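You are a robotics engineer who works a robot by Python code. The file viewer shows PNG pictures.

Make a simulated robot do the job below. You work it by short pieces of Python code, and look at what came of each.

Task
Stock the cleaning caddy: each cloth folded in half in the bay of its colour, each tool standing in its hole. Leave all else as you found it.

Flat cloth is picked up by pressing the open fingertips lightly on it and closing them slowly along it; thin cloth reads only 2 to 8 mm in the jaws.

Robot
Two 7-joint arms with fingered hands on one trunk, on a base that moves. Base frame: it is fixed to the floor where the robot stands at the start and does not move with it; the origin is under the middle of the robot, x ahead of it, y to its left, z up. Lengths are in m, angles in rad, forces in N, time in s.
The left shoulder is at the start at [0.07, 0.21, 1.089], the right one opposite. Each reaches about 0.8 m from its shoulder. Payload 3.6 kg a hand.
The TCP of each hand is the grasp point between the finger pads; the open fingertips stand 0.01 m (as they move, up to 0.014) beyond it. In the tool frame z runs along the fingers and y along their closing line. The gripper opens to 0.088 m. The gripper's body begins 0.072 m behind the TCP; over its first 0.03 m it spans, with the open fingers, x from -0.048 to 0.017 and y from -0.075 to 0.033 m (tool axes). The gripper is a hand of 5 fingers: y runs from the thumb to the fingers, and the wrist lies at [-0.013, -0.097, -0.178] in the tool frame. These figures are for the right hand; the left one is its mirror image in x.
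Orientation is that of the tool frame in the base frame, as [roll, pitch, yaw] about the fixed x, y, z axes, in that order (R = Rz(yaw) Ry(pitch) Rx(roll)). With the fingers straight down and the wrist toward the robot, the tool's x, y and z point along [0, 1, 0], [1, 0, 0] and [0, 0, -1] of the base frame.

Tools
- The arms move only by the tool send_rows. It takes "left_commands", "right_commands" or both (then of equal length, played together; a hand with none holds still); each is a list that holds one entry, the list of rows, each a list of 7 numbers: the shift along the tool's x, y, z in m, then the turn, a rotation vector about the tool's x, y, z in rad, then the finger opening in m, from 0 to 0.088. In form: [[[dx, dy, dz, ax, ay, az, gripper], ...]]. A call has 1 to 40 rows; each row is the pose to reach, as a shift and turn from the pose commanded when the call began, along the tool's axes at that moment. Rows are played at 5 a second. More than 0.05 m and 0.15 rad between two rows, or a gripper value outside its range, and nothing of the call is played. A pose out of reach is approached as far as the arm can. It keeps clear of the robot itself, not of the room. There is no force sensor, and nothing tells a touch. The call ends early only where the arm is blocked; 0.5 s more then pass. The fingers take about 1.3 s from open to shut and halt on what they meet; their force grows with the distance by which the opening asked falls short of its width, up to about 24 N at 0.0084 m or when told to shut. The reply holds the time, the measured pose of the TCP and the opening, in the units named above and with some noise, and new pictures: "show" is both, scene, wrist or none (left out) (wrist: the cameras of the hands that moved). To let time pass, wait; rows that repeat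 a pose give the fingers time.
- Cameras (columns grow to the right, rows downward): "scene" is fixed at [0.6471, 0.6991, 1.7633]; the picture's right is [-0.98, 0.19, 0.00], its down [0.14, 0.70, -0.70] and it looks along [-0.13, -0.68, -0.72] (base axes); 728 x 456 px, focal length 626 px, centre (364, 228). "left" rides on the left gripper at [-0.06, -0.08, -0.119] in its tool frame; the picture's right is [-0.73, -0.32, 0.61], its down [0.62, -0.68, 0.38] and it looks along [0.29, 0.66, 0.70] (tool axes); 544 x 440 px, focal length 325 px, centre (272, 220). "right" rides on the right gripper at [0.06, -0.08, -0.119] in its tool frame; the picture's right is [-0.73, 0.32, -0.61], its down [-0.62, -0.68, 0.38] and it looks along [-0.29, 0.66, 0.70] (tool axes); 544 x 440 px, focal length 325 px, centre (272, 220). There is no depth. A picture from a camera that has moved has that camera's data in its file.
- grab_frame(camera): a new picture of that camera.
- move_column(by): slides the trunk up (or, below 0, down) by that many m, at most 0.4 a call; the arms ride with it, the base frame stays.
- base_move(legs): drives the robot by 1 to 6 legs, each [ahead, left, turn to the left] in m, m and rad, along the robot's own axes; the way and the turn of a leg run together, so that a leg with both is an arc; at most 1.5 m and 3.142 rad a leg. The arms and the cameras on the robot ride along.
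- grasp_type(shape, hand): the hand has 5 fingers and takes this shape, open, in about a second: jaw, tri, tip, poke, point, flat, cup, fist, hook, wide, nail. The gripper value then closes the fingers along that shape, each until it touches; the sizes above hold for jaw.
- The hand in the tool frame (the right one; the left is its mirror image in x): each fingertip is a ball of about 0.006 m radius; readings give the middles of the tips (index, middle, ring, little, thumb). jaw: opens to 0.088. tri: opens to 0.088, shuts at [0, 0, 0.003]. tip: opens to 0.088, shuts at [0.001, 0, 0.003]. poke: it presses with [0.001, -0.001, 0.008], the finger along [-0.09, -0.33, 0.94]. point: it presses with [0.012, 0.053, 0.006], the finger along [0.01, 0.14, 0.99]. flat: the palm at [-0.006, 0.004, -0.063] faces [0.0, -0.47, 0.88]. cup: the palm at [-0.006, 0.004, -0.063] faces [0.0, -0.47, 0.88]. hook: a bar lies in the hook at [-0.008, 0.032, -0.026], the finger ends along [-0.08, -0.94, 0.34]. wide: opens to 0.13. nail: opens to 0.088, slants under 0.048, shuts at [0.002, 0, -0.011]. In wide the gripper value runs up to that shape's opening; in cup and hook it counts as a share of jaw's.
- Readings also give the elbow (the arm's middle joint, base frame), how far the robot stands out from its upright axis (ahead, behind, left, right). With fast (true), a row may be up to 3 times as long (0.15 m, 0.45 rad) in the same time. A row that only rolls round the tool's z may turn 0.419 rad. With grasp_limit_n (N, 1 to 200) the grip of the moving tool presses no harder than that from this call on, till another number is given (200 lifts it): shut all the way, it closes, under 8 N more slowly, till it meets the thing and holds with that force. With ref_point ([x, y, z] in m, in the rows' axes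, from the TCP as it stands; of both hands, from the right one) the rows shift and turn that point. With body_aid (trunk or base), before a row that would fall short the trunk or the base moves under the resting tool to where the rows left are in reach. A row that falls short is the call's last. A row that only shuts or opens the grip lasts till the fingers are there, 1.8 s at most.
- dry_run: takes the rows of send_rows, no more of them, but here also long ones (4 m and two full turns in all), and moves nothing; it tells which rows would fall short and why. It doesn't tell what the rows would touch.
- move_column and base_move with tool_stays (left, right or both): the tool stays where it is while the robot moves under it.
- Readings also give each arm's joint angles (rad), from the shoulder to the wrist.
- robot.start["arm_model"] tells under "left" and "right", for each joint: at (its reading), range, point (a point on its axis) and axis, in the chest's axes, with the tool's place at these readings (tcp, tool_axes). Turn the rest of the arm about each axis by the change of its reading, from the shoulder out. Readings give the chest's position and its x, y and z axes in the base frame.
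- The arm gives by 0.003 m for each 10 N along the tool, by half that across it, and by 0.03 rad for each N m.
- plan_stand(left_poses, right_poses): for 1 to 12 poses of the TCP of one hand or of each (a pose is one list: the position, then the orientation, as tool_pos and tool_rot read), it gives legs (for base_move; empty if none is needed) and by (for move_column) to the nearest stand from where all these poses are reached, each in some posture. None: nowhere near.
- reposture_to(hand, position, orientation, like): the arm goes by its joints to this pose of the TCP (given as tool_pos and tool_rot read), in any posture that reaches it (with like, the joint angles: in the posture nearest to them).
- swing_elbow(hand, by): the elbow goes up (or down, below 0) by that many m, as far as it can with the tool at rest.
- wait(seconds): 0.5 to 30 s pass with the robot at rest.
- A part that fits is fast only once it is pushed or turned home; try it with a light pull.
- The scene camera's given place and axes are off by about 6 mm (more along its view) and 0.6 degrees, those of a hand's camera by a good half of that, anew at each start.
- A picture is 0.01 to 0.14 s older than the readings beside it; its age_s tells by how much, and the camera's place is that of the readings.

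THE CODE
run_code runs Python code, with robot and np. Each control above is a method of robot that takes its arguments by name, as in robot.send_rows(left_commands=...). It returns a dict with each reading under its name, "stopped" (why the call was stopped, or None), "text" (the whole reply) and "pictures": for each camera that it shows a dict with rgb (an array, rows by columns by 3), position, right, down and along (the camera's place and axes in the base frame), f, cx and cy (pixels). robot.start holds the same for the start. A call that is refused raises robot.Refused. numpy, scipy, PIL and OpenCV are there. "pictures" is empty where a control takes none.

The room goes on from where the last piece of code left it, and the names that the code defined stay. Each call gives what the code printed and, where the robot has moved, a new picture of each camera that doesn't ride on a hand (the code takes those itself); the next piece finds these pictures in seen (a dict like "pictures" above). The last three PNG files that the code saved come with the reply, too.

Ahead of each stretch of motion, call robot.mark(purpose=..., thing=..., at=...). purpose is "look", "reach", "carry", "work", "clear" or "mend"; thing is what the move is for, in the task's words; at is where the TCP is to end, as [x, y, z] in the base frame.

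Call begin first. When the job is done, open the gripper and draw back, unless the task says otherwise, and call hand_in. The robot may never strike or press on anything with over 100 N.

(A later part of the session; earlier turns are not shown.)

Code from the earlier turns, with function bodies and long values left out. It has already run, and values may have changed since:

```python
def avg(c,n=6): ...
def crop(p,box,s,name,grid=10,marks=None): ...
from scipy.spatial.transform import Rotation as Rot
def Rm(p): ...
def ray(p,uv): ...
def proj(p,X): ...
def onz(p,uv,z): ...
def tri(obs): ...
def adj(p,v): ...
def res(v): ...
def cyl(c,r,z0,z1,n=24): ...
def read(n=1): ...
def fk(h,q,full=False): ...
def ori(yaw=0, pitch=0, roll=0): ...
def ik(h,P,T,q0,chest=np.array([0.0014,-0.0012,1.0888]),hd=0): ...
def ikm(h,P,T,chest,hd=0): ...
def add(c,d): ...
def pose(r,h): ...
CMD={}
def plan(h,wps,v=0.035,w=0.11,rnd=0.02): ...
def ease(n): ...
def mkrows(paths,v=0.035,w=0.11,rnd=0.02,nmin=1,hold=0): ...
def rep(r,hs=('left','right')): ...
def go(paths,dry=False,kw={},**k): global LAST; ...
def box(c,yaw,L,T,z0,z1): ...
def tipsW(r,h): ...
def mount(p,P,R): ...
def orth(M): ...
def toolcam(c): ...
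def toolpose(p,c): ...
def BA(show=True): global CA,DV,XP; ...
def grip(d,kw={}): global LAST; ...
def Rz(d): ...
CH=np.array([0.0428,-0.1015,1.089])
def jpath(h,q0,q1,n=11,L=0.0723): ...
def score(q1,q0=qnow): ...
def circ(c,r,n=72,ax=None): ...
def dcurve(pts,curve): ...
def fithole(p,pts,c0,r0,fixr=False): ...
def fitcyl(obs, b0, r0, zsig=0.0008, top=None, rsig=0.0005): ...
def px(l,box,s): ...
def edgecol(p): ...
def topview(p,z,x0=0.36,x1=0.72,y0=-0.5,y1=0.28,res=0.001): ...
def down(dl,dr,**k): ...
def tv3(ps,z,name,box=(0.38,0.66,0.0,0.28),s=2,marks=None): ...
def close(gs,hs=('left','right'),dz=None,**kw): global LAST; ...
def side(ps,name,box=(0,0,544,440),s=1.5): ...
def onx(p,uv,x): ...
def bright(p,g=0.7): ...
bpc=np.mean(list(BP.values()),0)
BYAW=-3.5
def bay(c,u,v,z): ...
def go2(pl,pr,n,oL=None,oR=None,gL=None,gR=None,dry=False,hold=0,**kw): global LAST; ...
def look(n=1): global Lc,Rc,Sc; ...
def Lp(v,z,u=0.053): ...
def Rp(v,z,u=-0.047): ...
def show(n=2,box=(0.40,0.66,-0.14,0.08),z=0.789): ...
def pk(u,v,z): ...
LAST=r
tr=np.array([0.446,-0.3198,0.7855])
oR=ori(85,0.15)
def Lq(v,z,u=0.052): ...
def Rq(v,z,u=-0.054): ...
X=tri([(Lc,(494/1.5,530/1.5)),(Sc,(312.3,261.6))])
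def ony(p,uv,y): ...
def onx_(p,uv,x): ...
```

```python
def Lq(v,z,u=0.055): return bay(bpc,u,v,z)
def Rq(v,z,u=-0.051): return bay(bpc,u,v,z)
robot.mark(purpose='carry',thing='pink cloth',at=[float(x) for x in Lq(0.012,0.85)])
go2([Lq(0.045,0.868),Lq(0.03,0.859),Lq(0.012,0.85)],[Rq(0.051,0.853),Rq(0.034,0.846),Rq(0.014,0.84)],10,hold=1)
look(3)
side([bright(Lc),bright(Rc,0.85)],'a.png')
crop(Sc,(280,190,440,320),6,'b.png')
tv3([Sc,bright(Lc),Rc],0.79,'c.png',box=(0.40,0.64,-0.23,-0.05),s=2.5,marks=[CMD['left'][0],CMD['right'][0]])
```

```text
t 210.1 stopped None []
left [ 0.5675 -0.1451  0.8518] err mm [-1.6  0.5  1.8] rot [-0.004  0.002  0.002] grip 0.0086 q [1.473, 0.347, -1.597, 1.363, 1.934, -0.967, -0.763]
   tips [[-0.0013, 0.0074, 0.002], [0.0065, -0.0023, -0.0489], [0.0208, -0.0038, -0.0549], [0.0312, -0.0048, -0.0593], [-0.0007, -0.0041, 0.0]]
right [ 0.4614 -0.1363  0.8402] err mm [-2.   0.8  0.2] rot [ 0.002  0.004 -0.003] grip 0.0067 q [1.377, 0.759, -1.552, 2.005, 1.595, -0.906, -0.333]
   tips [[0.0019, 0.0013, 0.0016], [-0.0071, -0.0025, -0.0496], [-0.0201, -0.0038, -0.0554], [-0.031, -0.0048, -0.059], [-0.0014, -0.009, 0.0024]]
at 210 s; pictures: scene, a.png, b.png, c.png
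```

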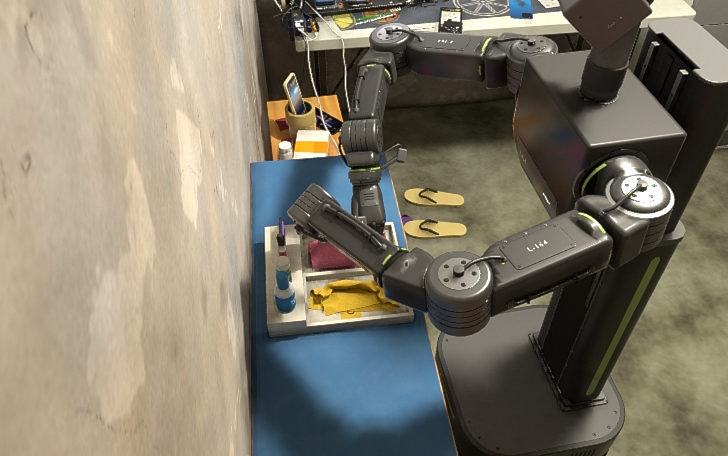

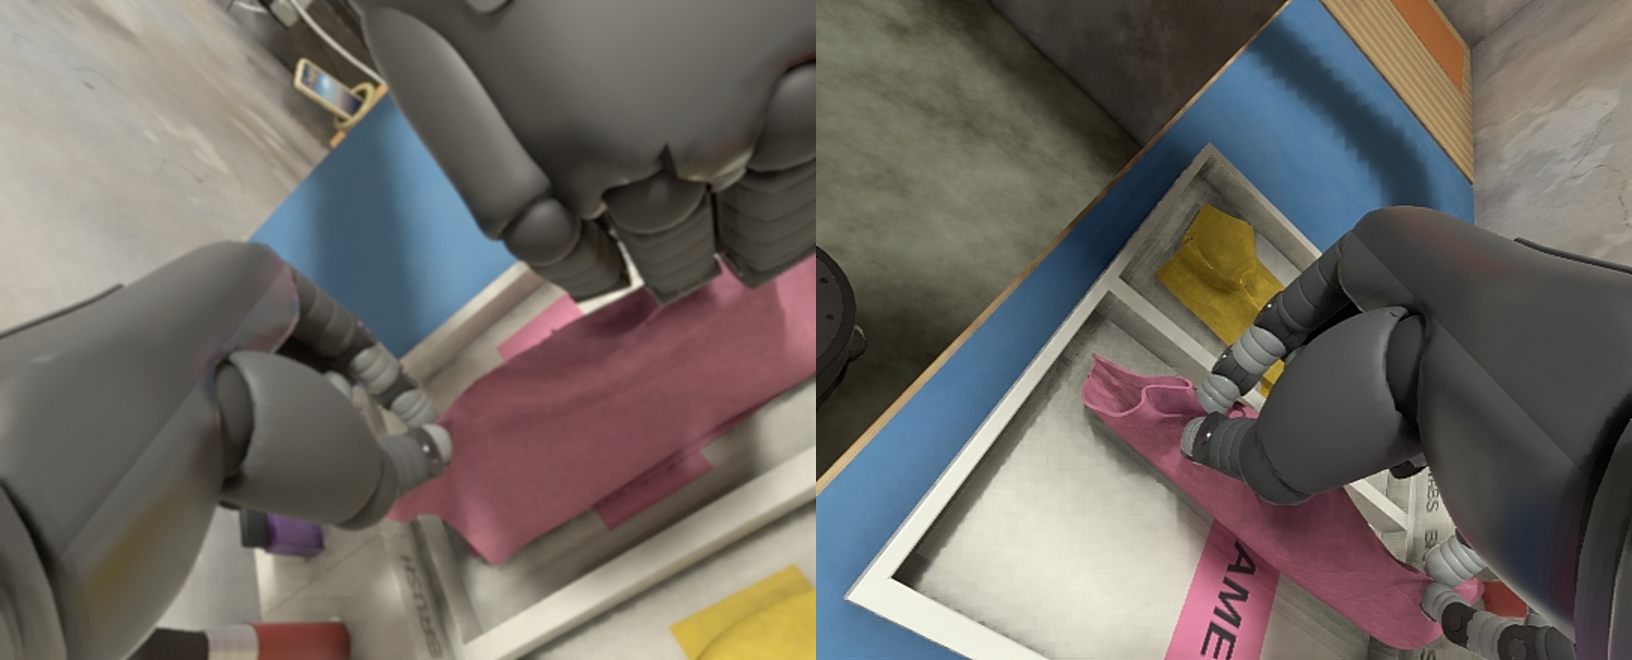

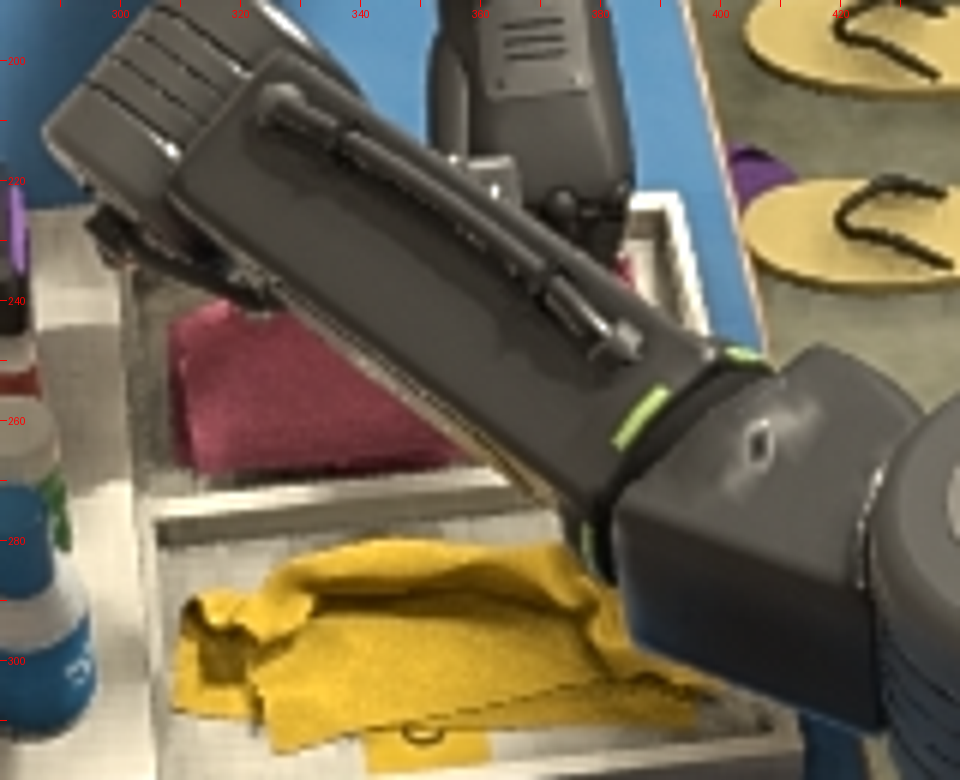

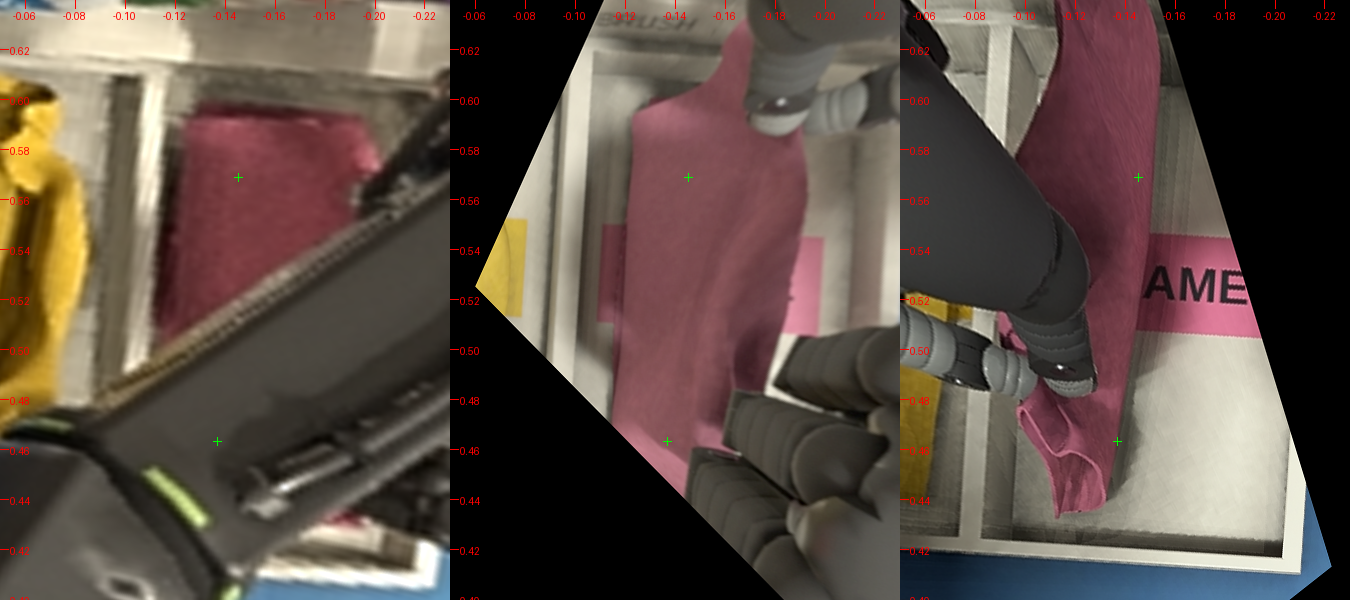

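```python
robot.mark(purpose='carry',thing='pink cloth',at=[float(x) for x in Lq(-0.028,0.804)])
go2([Lq(-0.009,0.826),Lq(-0.028,0.805)],[Rq(-0.003,0.82),Rq(-0.019,0.804)],9,oL=ori(BYAW-90,-8),oR=ori(BYAW+90,22),hold=1)
look(3)
side([bright(Lc),bright(Rc,0.85)],'a.png')
crop(Sc,(280,190,440,320),6,'b.png')
tv3([Sc,bright(Lc),Rc],0.79,'c.png',box=(0.40,0.64,-0.23,-0.05),s=2.5,marks=[CMD['left'][0],CMD['right'][0]])
```

```text
t 213.2 stopped None []
left [ 0.5644 -0.1856  0.8041] err mm [-2.2 -0.1 -0.9] rot [-0.    -0.003 -0.001] grip 0.0086 q [1.471, 0.138, -1.716, 1.201, 1.847, -0.97, -0.681]
   tips [[-0.0013, 0.0074, 0.002], [0.0065, -0.0023, -0.0489], [0.0208, -0.0038, -0.0549], [0.0312, -0.0048, -0.0593], [-0.0007, -0.0041, 0.0]]
right [ 0.4598 -0.1701  0.8042] err mm [-1.6 -0.   0.2] rot [0.002 0.002 0.002] grip 0.0067 q [1.014, 0.974, -1.379, 1.957, 1.998, -0.641, -1.004]
   tips [[0.0019, 0.0013, 0.0016], [-0.0071, -0.0025, -0.0496], [-0.0201, -0.0038, -0.0554], [-0.031, -0.0048, -0.059], [-0.0014, -0.009, 0.0024]]
at 213 s; pictures: scene, a.png, b.png, c.png
```

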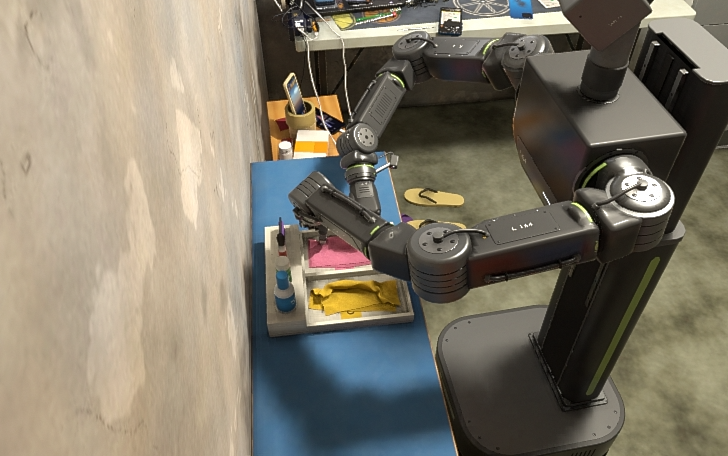

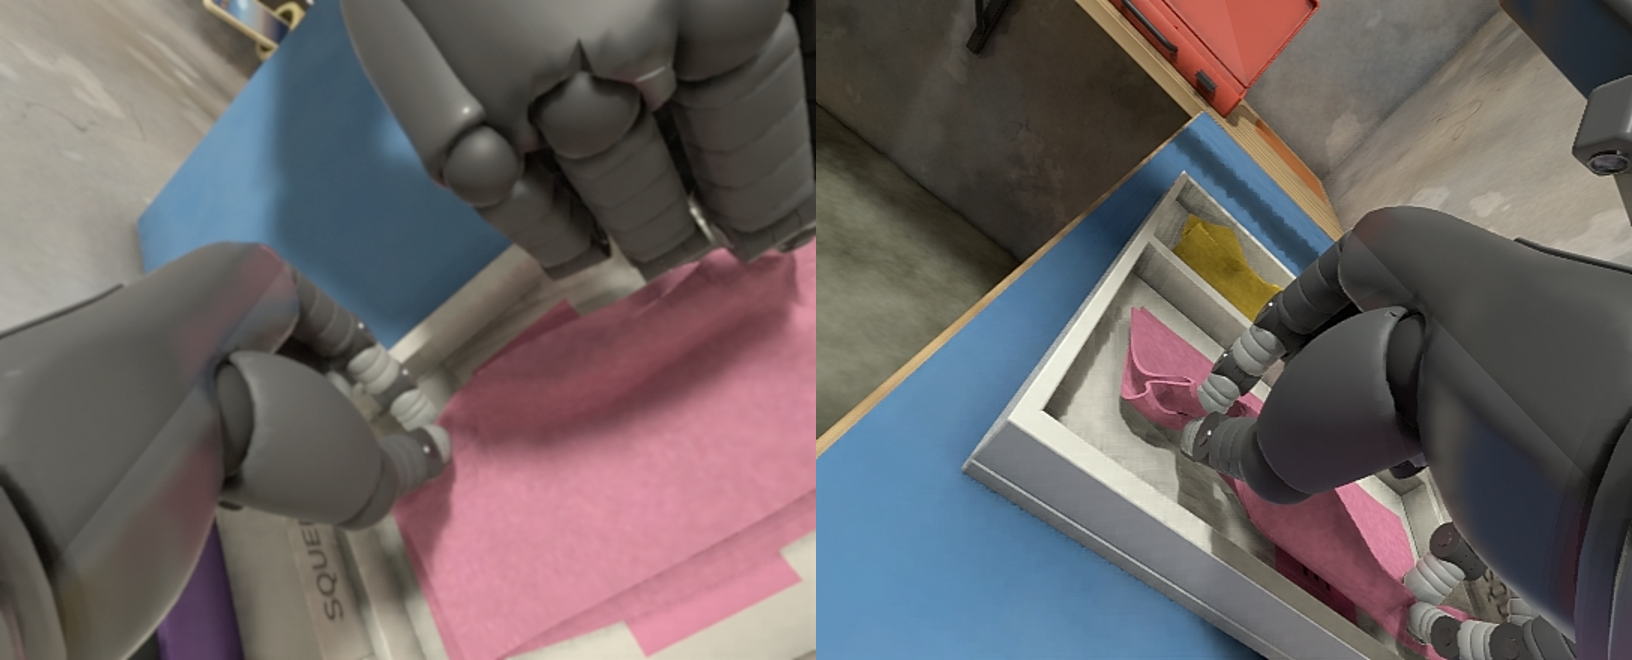

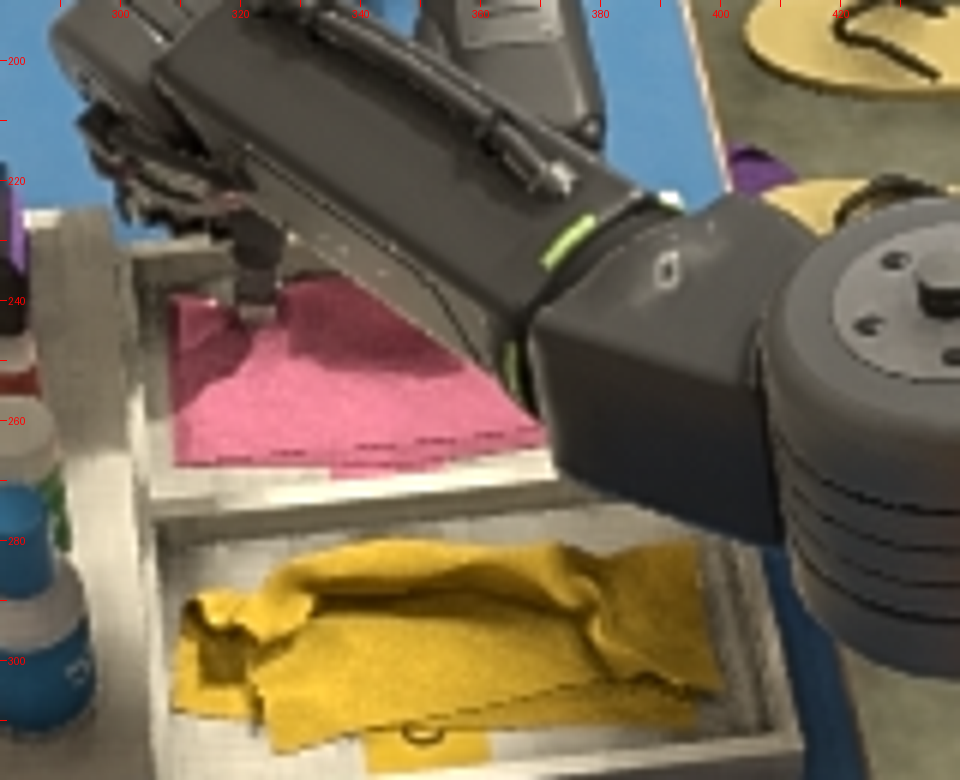

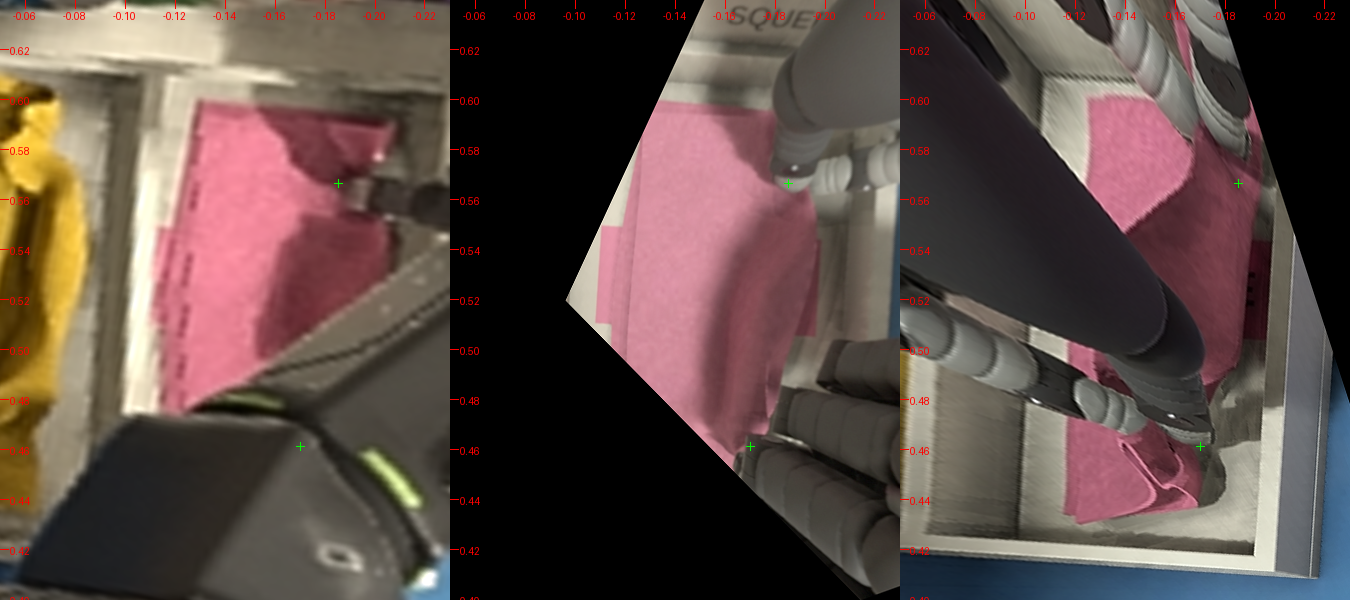

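```python
robot.mark(purpose='clear',thing='pink cloth',at=[float(x) for x in Lq(-0.02,0.87)])
go2([Lq(-0.029,0.807)],[Rq(-0.021,0.807)],3,gL=0.02,gR=0.022,hold=1)
go2([Lq(-0.033,0.83),Lq(-0.02,0.87)],[Rq(-0.031,0.828),Rq(-0.025,0.868)],8,oL=ori(BYAW-90,0),oR=ori(BYAW+90,8))
look(3)
side([bright(Lc),bright(Rc,0.85)],'a.png')
crop(Sc,(280,190,440,320),6,'b.png')
tv3([Sc,bright(Lc),Rc],0.79,'c.png',box=(0.40,0.64,-0.23,-0.05),s=2.5,marks=[CMD['left'][0],CMD['right'][0]])
```

```text
t 214.7 stopped None []
left [ 0.5647 -0.1864  0.807 ] err mm [-1.9  0.1  0. ] rot [-0.    -0.003 -0.001] grip 0.021 q [1.475, 0.134, -1.712, 1.199, 1.848, -0.974, -0.679]
   tips [[0.001, 0.0158, 0.0027], [0.0066, -0.0034, -0.0399], [0.0209, -0.0059, -0.0458], [0.0317, -0.007, -0.0521], [0.0004, -0.0167, 0.0034]]
right [ 0.4598 -0.1708  0.8072] err mm [-1.4  1.3  0.2] rot [ 0.002 -0.     0.002] grip 0.0232 q [1.014, 0.981, -1.375, 1.962, 2.004, -0.646, -1.005]
   tips [[-0.0005, 0.0173, 0.0042], [-0.0077, -0.003, -0.0402], [-0.0201, -0.0066, -0.0471], [-0.0308, -0.0075, -0.0539], [-0.0002, -0.0177, 0.002]]
t 216.8 stopped None []
left [ 0.5677 -0.1781  0.872 ] err mm [ 0.6 -0.6  2. ] rot [ 0.003 -0.     0.   ] grip 0.021 q [1.525, 0.251, -1.609, 1.311, 1.939, -0.983, -0.703]
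   tips [[0.001, 0.0158, 0.0027], [0.0066, -0.0034, -0.0399], [0.0209, -0.0059, -0.0458], [0.0317, -0.007, -0.0521], [0.0004, -0.0167, 0.0034]]
right [ 0.4606 -0.1769  0.8687] err mm [-0.4 -0.8  0.7] rot [ 0.001 -0.001 -0.001] grip 0.0232 q [1.332, 0.953, -1.461, 2.07, 1.784, -0.85, -0.548]
   tips [[-0.0005, 0.0173, 0.0042], [-0.0077, -0.003, -0.0402], [-0.0201, -0.0066, -0.0471], [-0.0313, -0.0073, -0.0519], [-0.0002, -0.0177, 0.002]]
at 217 s; pictures: scene, a.png, b.png, c.png
```

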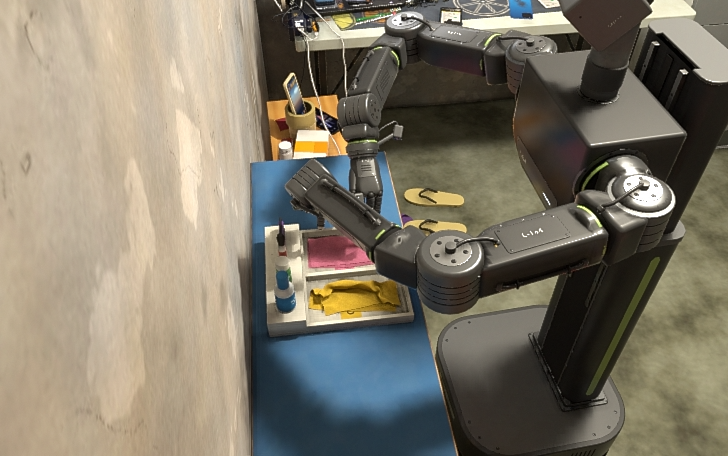

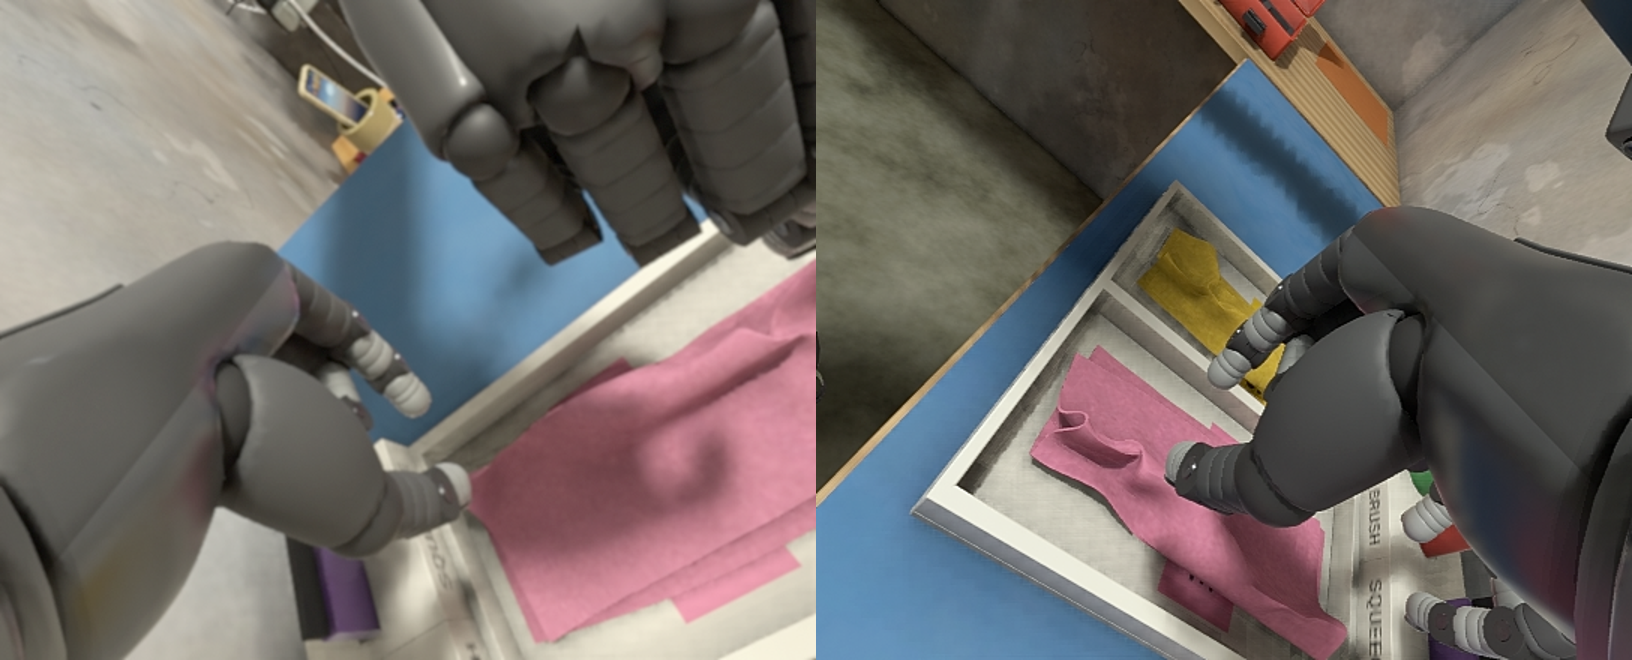

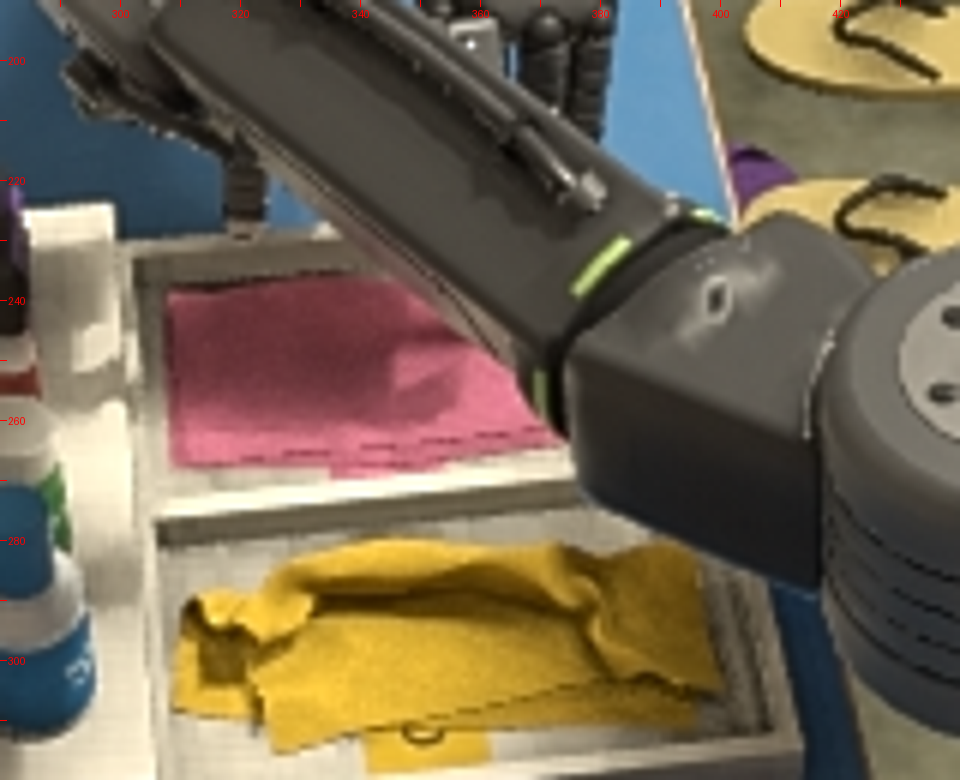

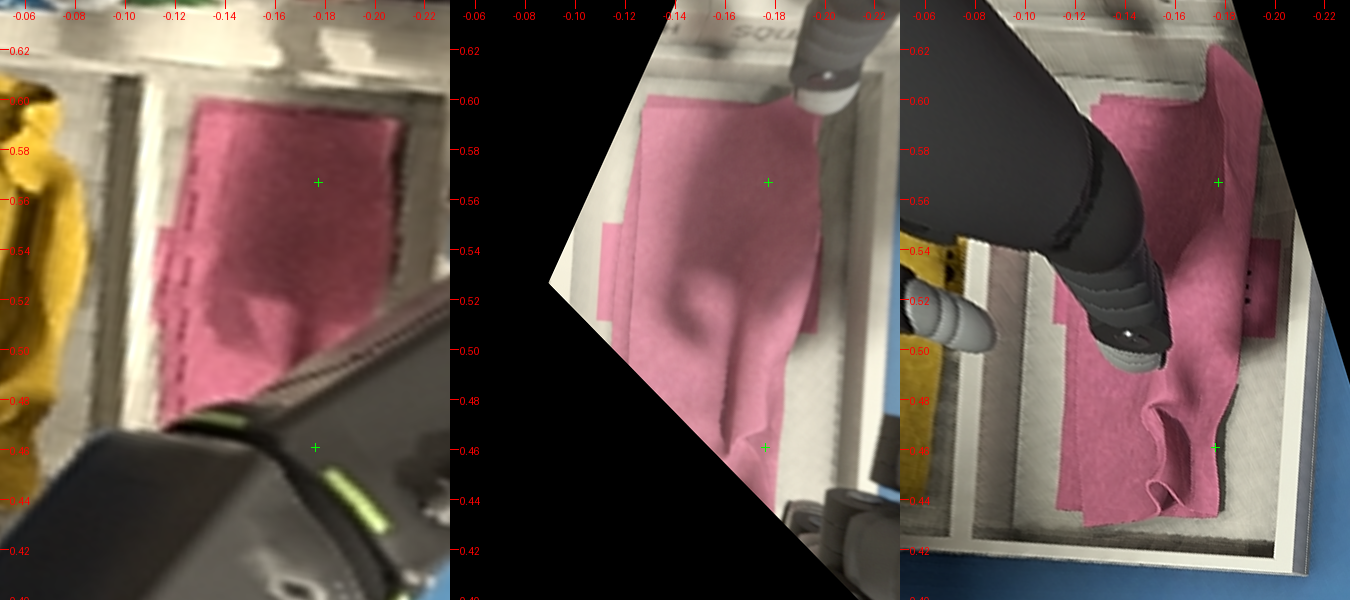

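```python
oRi=ori(BYAW+90,-18);IDX=np.array([0,0.031,0.0035])
oLt=Rot.from_euler('y',-22,degrees=True).as_matrix()@ori(BYAW-90,18);THB=np.array([0,-0.031,0.002])
def Ri(x,y,z): return np.array([x,y,z])-oRi@IDX
def Lt(x,y,z): return np.array([x,y,z])-oLt@THB
P=Lt(0.600,-0.035,0.792)
for nm,q in dict(index=(0,0.031,0.003),mid=(0.016,0.024,-0.014),ring=(0.032,0.022,-0.02),little=(0.048,0.02,-0.035),side1=(0.048,0.035,-0.07),side2=(0.048,-0.03,-0.07),side3=(0.048,-0.075,-0.1),cam=(-0.06,-0.08,-0.119),wrist=(0.013,-0.097,-0.178),thb=(0,-0.057,-0.06)).items(): print(nm,P+oLt@np.array(q))
go({'left':[(Lt(0.59,-0.05,0.86),oLt,0.05),(Lt(0.6,-0.035,0.82),oLt,0.05),(Lt(0.6,-0.035,0.792),oLt,0.05)],'right':[(Ri(0.446,-0.135,0.82),oRi,0.05),(Ri(0.446,-0.135,0.794),oRi,0.05)]},dry=True)
print(ik('left',Lt(0.6,-0.035,0.792),oLt,np.array(LAST['left_joint angles']),CH))
print(ik('right',Ri(0.446,-0.135,0.794),oRi,np.array(LAST['right_joint angles']),CH))
print(ik('right',Ri(0.46,-0.01,0.794),oRi,np.array(LAST['right_joint angles']),CH))
```

```text
index [ 0.5898 -0.0942  0.8075]
mid [ 0.6001 -0.0833  0.8268]
ring [ 0.6132 -0.0805  0.8376]
little [ 0.6232 -0.0749  0.8563]
side1 [ 0.6088 -0.0784  0.8914]
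side2 [ 0.6199 -0.0167  0.8742]
side3 [0.6173 0.0353 0.889 ]
cam [0.5118 0.0525 0.8641]
wrist [0.5622 0.0824 0.9394]
thb [0.5834 0.0088 0.8402]
9 rows every row is in reach
left fingertips at the last pose, as now bent (base frame): [[0.591, -0.08, 0.804], [0.586, -0.049, 0.84], [0.598, -0.045, 0.85], [0.605, -0.043, 0.859], [0.597, -0.049, 0.796]]
right fingertips at the last pose, as now bent (base frame): [[0.445, -0.148, 0.798], [0.452, -0.154, 0.846], [0.465, -0.156, 0.853], [0.475, -0.156, 0.859], [0.443, -0.181, 0.811]]
(array([ 1.1304,  0.6641, -1.3942,  1.5054,  1.9808, -0.6791, -1.4049]), np.float64(3.177115312813095e-07), np.float64(1.8184868612150821e-06), array([0.3476, 0.2765, 0.9834]))
(array([ 1.4084,  0.6662, -1.6607,  2.008 ,  1.4298, -1.1257, -0.166 ]), np.float64(2.2915106395649764e-07), np.float64(1.1498537146215528e-06), array([ 0.3659, -0.4774,  1.0457]))
(array([ 1.4431,  0.2561, -1.6885,  1.7131,  1.4414, -1.1086, -0.0401]), np.float64(3.219572352538554e-07), np.float64(1.3038520761352889e-06), array([ 0.4119, -0.3603,  1.048 ]))
at 217 s; pictures: scene
```

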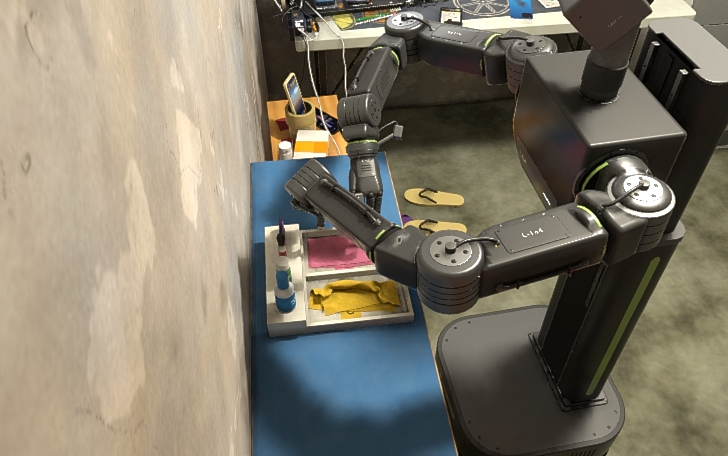

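```python
oLt=Rot.from_euler('y',-21,degrees=True).as_matrix()@ori(BYAW-90,27);THB=np.array([0,-0.036,0.0025])
P=Lt(0.599,-0.035,0.792)
for nm,q in dict(index=(0,0.036,0.003),mid=(0.016,0.024,-0.014),ring=(0.032,0.022,-0.02),little=(0.048,0.02,-0.035),side1=(0.048,0.035,-0.07),side2=(0.048,-0.03,-0.07),side3=(0.048,-0.075,-0.1),cam=(-0.06,-0.08,-0.119),wrist=(0.013,-0.097,-0.178),thb=(0,-0.057,-0.06)).items(): print(nm,P+oLt@np.array(q))
go({'left':[(Lt(0.59,-0.05,0.86),oLt,0.06),(Lt(0.6,-0.035,0.82),oLt,0.06),(Lt(0.6,-0.035,0.79),oLt,0.06),(Lt(0.58,0.0,0.79),oLt,0.06)]},dry=True)
```

```text
index [ 0.5838 -0.0993  0.8207]
mid [ 0.5963 -0.0819  0.8359]
ring [ 0.6098 -0.0783  0.8458]
little [ 0.6208 -0.0707  0.8634]
side1 [ 0.6073 -0.0682  0.8989]
side2 [ 0.6212 -0.0104  0.8726]
side3 [0.622  0.0432 0.8797]
cam [0.5168 0.0629 0.855 ]
wrist [0.5712 0.1002 0.9239]
thb [0.5851 0.012  0.8361]
11 rows every row is in reach
left fingertips at the last pose, as now bent (base frame): [[0.568, -0.047, 0.811], [0.566, -0.011, 0.842], [0.578, -0.006, 0.851], [0.586, -0.003, 0.859], [0.575, -0.017, 0.798]]
at 217 s; pictures: scene
```

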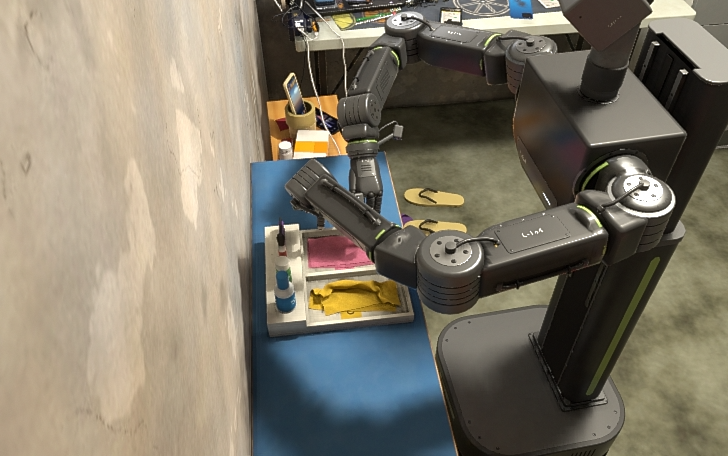

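```python
robot.mark(purpose='reach',thing='pink cloth',at=[float(x) for x in Ri(0.446,-0.135,0.81)])
go2([np.array([0.572,-0.11,0.872]),Lt(0.594,-0.035,0.826)],[np.array([0.455,-0.172,0.85]),Ri(0.446,-0.135,0.81)],11,oL=oLt,oR=oRi,gL=0.06,gR=0.05,hold=1)
look(3)
side([bright(Lc),bright(Rc,0.85)],'a.png')
crop(Sc,(270,200,440,350),6,'b.png')
tv3([Sc,bright(Lc),Rc],0.791,'c.png',box=(0.40,0.66,-0.20,0.04),s=2.2,marks=[(0.446,-0.135),(0.599,-0.035)])
```

```text
t 220.3 stopped None []
left [ 0.5846 -0.0645  0.8445] err mm [-1.   1.4  1.8] rot [-0.002  0.001 -0.   ] grip 0.0602 q [1.101, 0.714, -1.271, 1.555, 2.154, -0.759, -1.501]
   tips [[0.0002, 0.0351, 0.0031], [0.0066, -0.0034, -0.0399], [0.0209, -0.0059, -0.0458], [0.0317, -0.007, -0.0521], [0.0004, -0.0368, 0.003]]
right [ 0.4446 -0.163   0.8224] err mm [ 0.3  0.3 -0.5] rot [-0.001 -0.002 -0.002] grip 0.0492 q [1.478, 0.672, -1.663, 2.04, 1.48, -1.141, -0.143]
   tips [[-0.0006, 0.0307, 0.0043], [-0.0077, -0.003, -0.0402], [-0.0201, -0.0066, -0.0471], [-0.0313, -0.0073, -0.0519], [-0.0001, -0.031, 0.0017]]
at 220 s; pictures: scene, a.png, b.png, c.png
```

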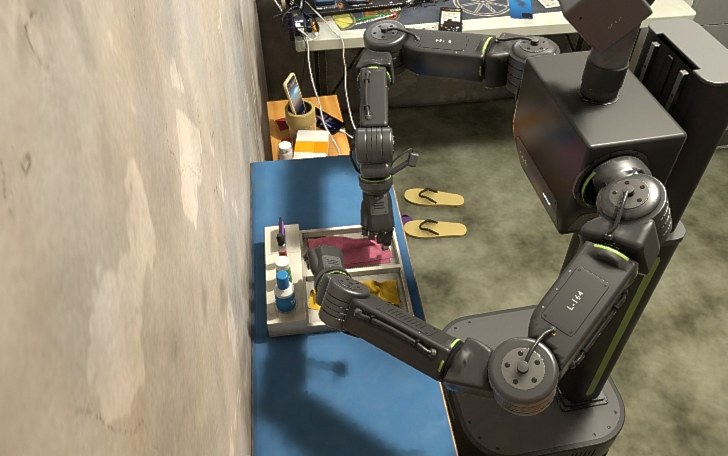

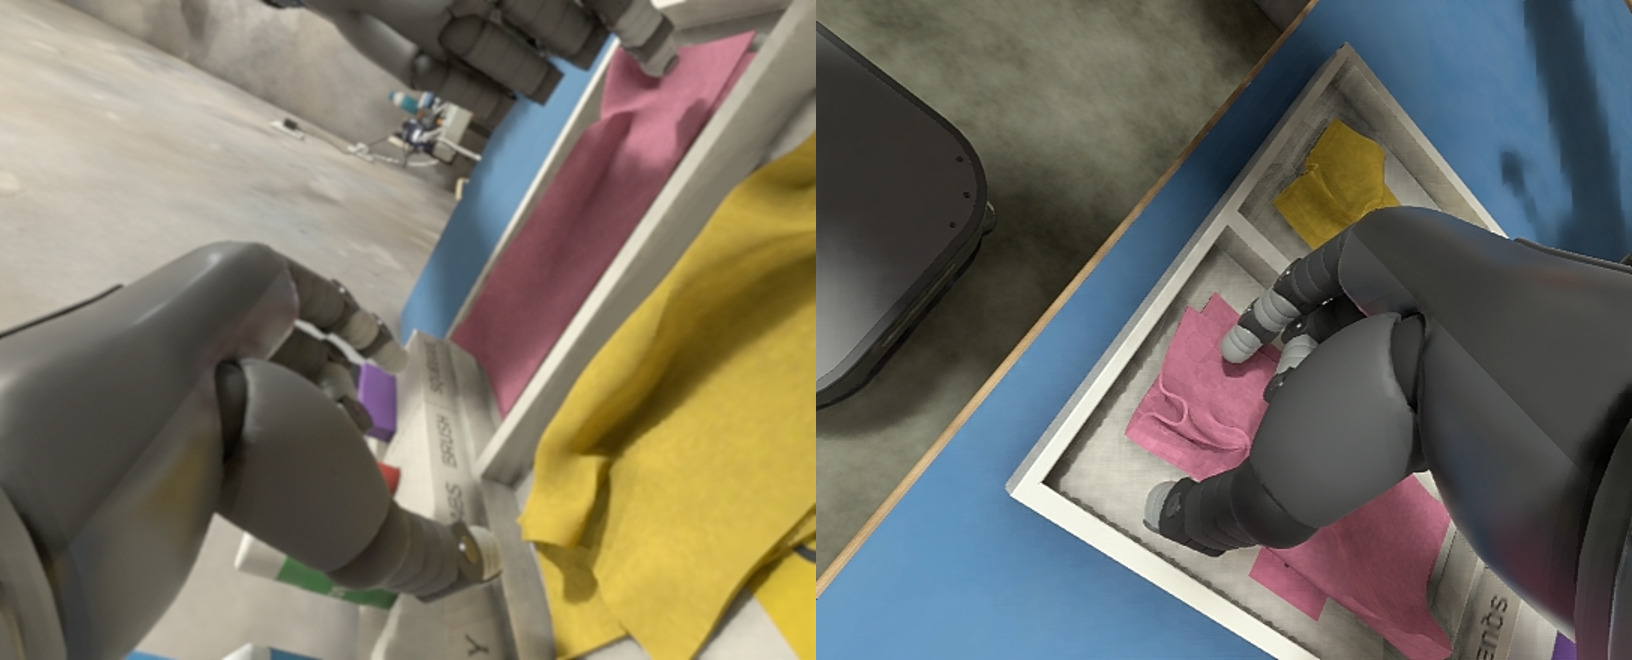

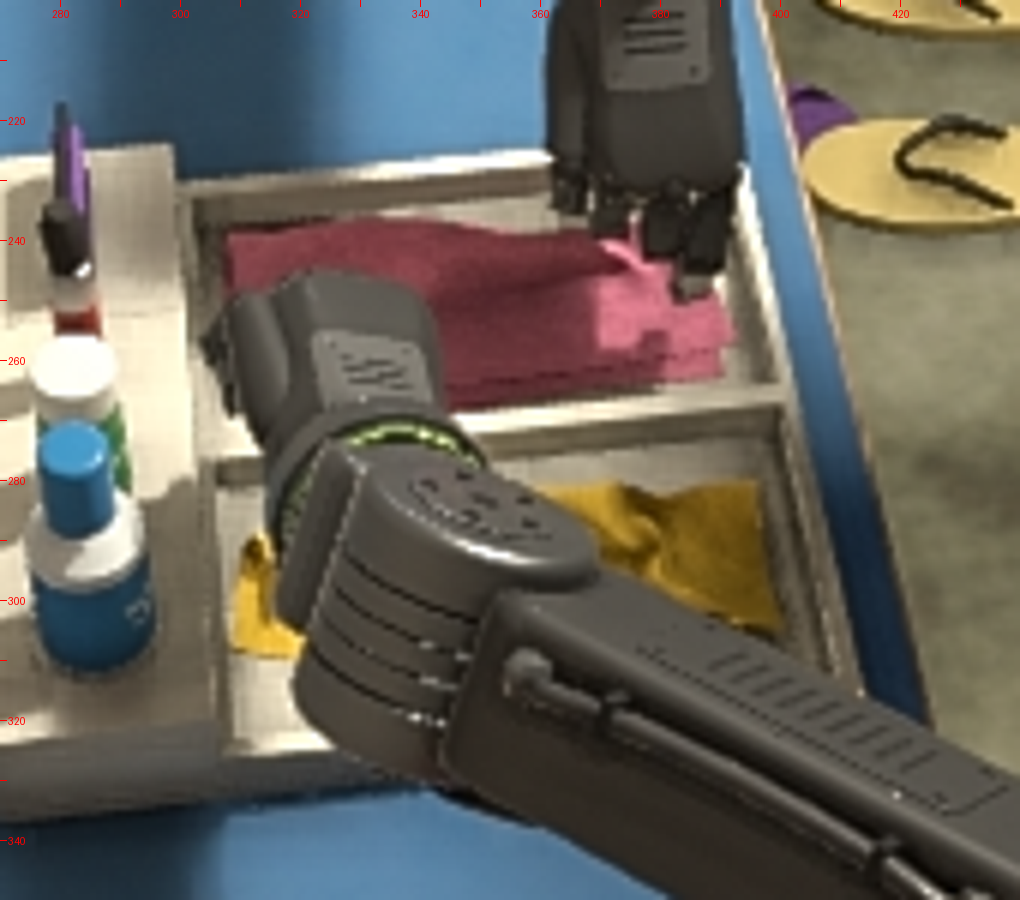

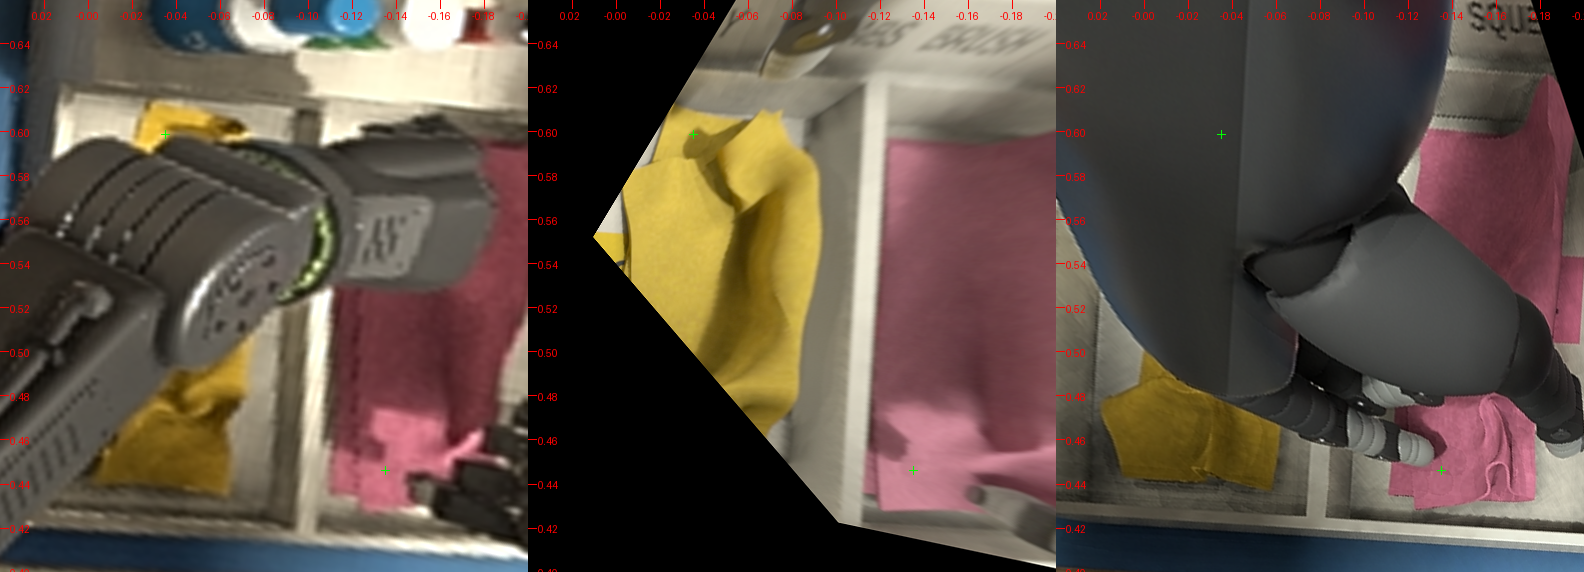

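```python
robot.mark(purpose='work',thing='cloth corners',at=[float(x) for x in Ri(0.448,-0.12,0.7935)])
zl,zr=0.7905,0.7935
r=go2([Lt(0.6,-0.035,0.805),Lt(0.601,-0.035,zl)],[Ri(0.445,-0.134,0.802),Ri(0.445,-0.134,zr)],6,hold=1)
def tipw(r,h,i):
    P,R=pose(r,h);return P+R@np.array(r[h+'_fingertips'][i])
print(tipw(r,'left',4),tipw(r,'right',0))
look(2)
side([bright(Lc),bright(Rc,0.85)],'a.png')
```

```text
t 222.2 stopped None []
left [ 0.5902 -0.0652  0.8105] err mm [-2.4  0.7  3.3] rot [ 0.004 -0.001  0.002] grip 0.0589 q [1.051, 0.67, -1.276, 1.463, 2.176, -0.759, -1.607]
   tips [[0.0002, 0.0351, 0.0031], [0.0066, -0.0034, -0.0399], [0.0209, -0.0059, -0.0458], [0.0317, -0.007, -0.0521], [0.0011, -0.0351, 0.0027]]
right [ 0.4429 -0.1626  0.8064] err mm [-0.4 -0.3 -0. ] rot [ 0.002 -0.004 -0.004] grip 0.0491 q [1.445, 0.668, -1.681, 2.032, 1.44, -1.115, -0.143]
   tips [[0.0001, 0.0299, 0.0045], [-0.0077, -0.003, -0.0402], [-0.0201, -0.0066, -0.0471], [-0.0313, -0.0073, -0.0519], [-0.0001, -0.031, 0.0017]]
[ 0.5995 -0.0352  0.7946] [ 0.4446 -0.1356  0.7929]
at 222 s; pictures: scene, a.png
```

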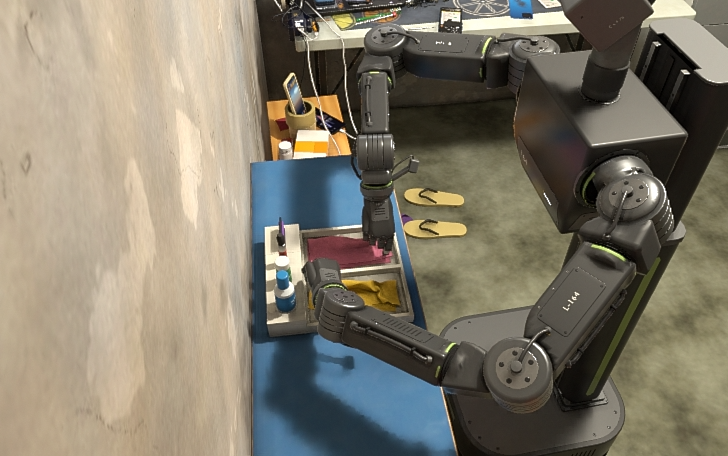

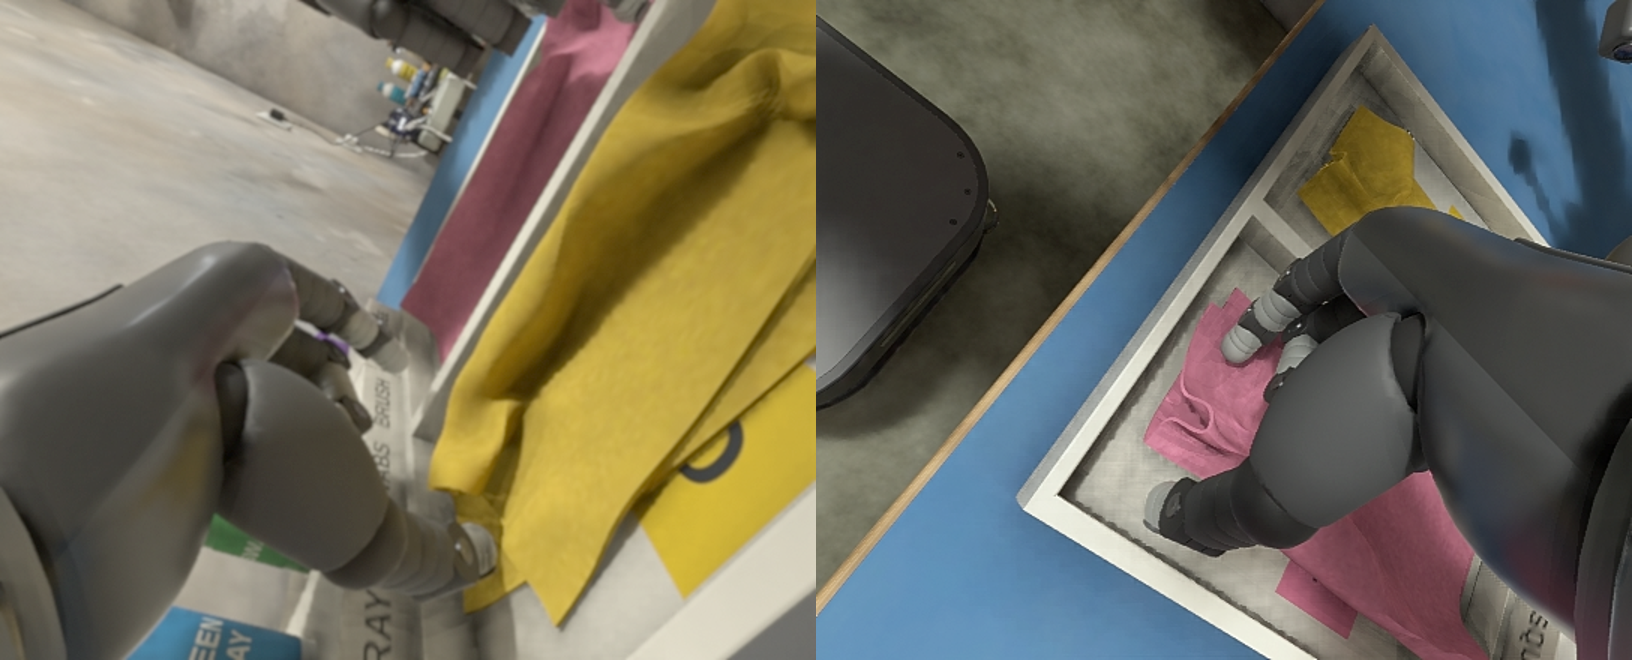

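```python
zr=0.791
r=go2([Lt(0.601,-0.0345,zl),Lt(0.6015,-0.026,zl),Lt(0.602,-0.0165,zl)],[Ri(0.445,-0.134,zr),Ri(0.4465,-0.127,zr),Ri(0.448,-0.119,zr)],8,hold=1)
print(tipw(r,'left',4),tipw(r,'right',0))
look(3)
side([bright(Lc),bright(Rc,0.85)],'a.png')
crop(Sc,(270,200,440,350),6,'b.png')
tv3([Sc,bright(Lc),Rc],0.791,'c.png',box=(0.40,0.66,-0.20,0.04),s=2.2,marks=[tipw(r,'left',4),tipw(r,'right',0)])
```

```text
t 224.6 stopped None []
left [ 0.5909 -0.0491  0.8101] err mm [-2.7 -1.7  2.9] rot [ 0.005 -0.004 -0.001] grip 0.0593 q [1.033, 0.698, -1.248, 1.457, 2.194, -0.796, -1.639]
   tips [[0.0002, 0.0351, 0.0031], [0.0066, -0.0034, -0.0399], [0.0209, -0.0059, -0.0458], [0.0317, -0.007, -0.0521], [0.0, -0.0363, 0.0023]]
right [ 0.4458 -0.1456  0.8074] err mm [-0.5  1.7  3.5] rot [ 0.008 -0.005 -0.001] grip 0.0497 q [1.438, 0.62, -1.674, 1.995, 1.436, -1.115, -0.131]
   tips [[0.0001, 0.0299, 0.0045], [-0.0077, -0.003, -0.0402], [-0.0201, -0.0066, -0.0471], [-0.0313, -0.0073, -0.0519], [-0.0008, -0.0318, 0.0026]]
[ 0.5994 -0.0178  0.7937] [ 0.4475 -0.1185  0.7941]
at 225 s; pictures: scene, a.png, b.png, c.png
```

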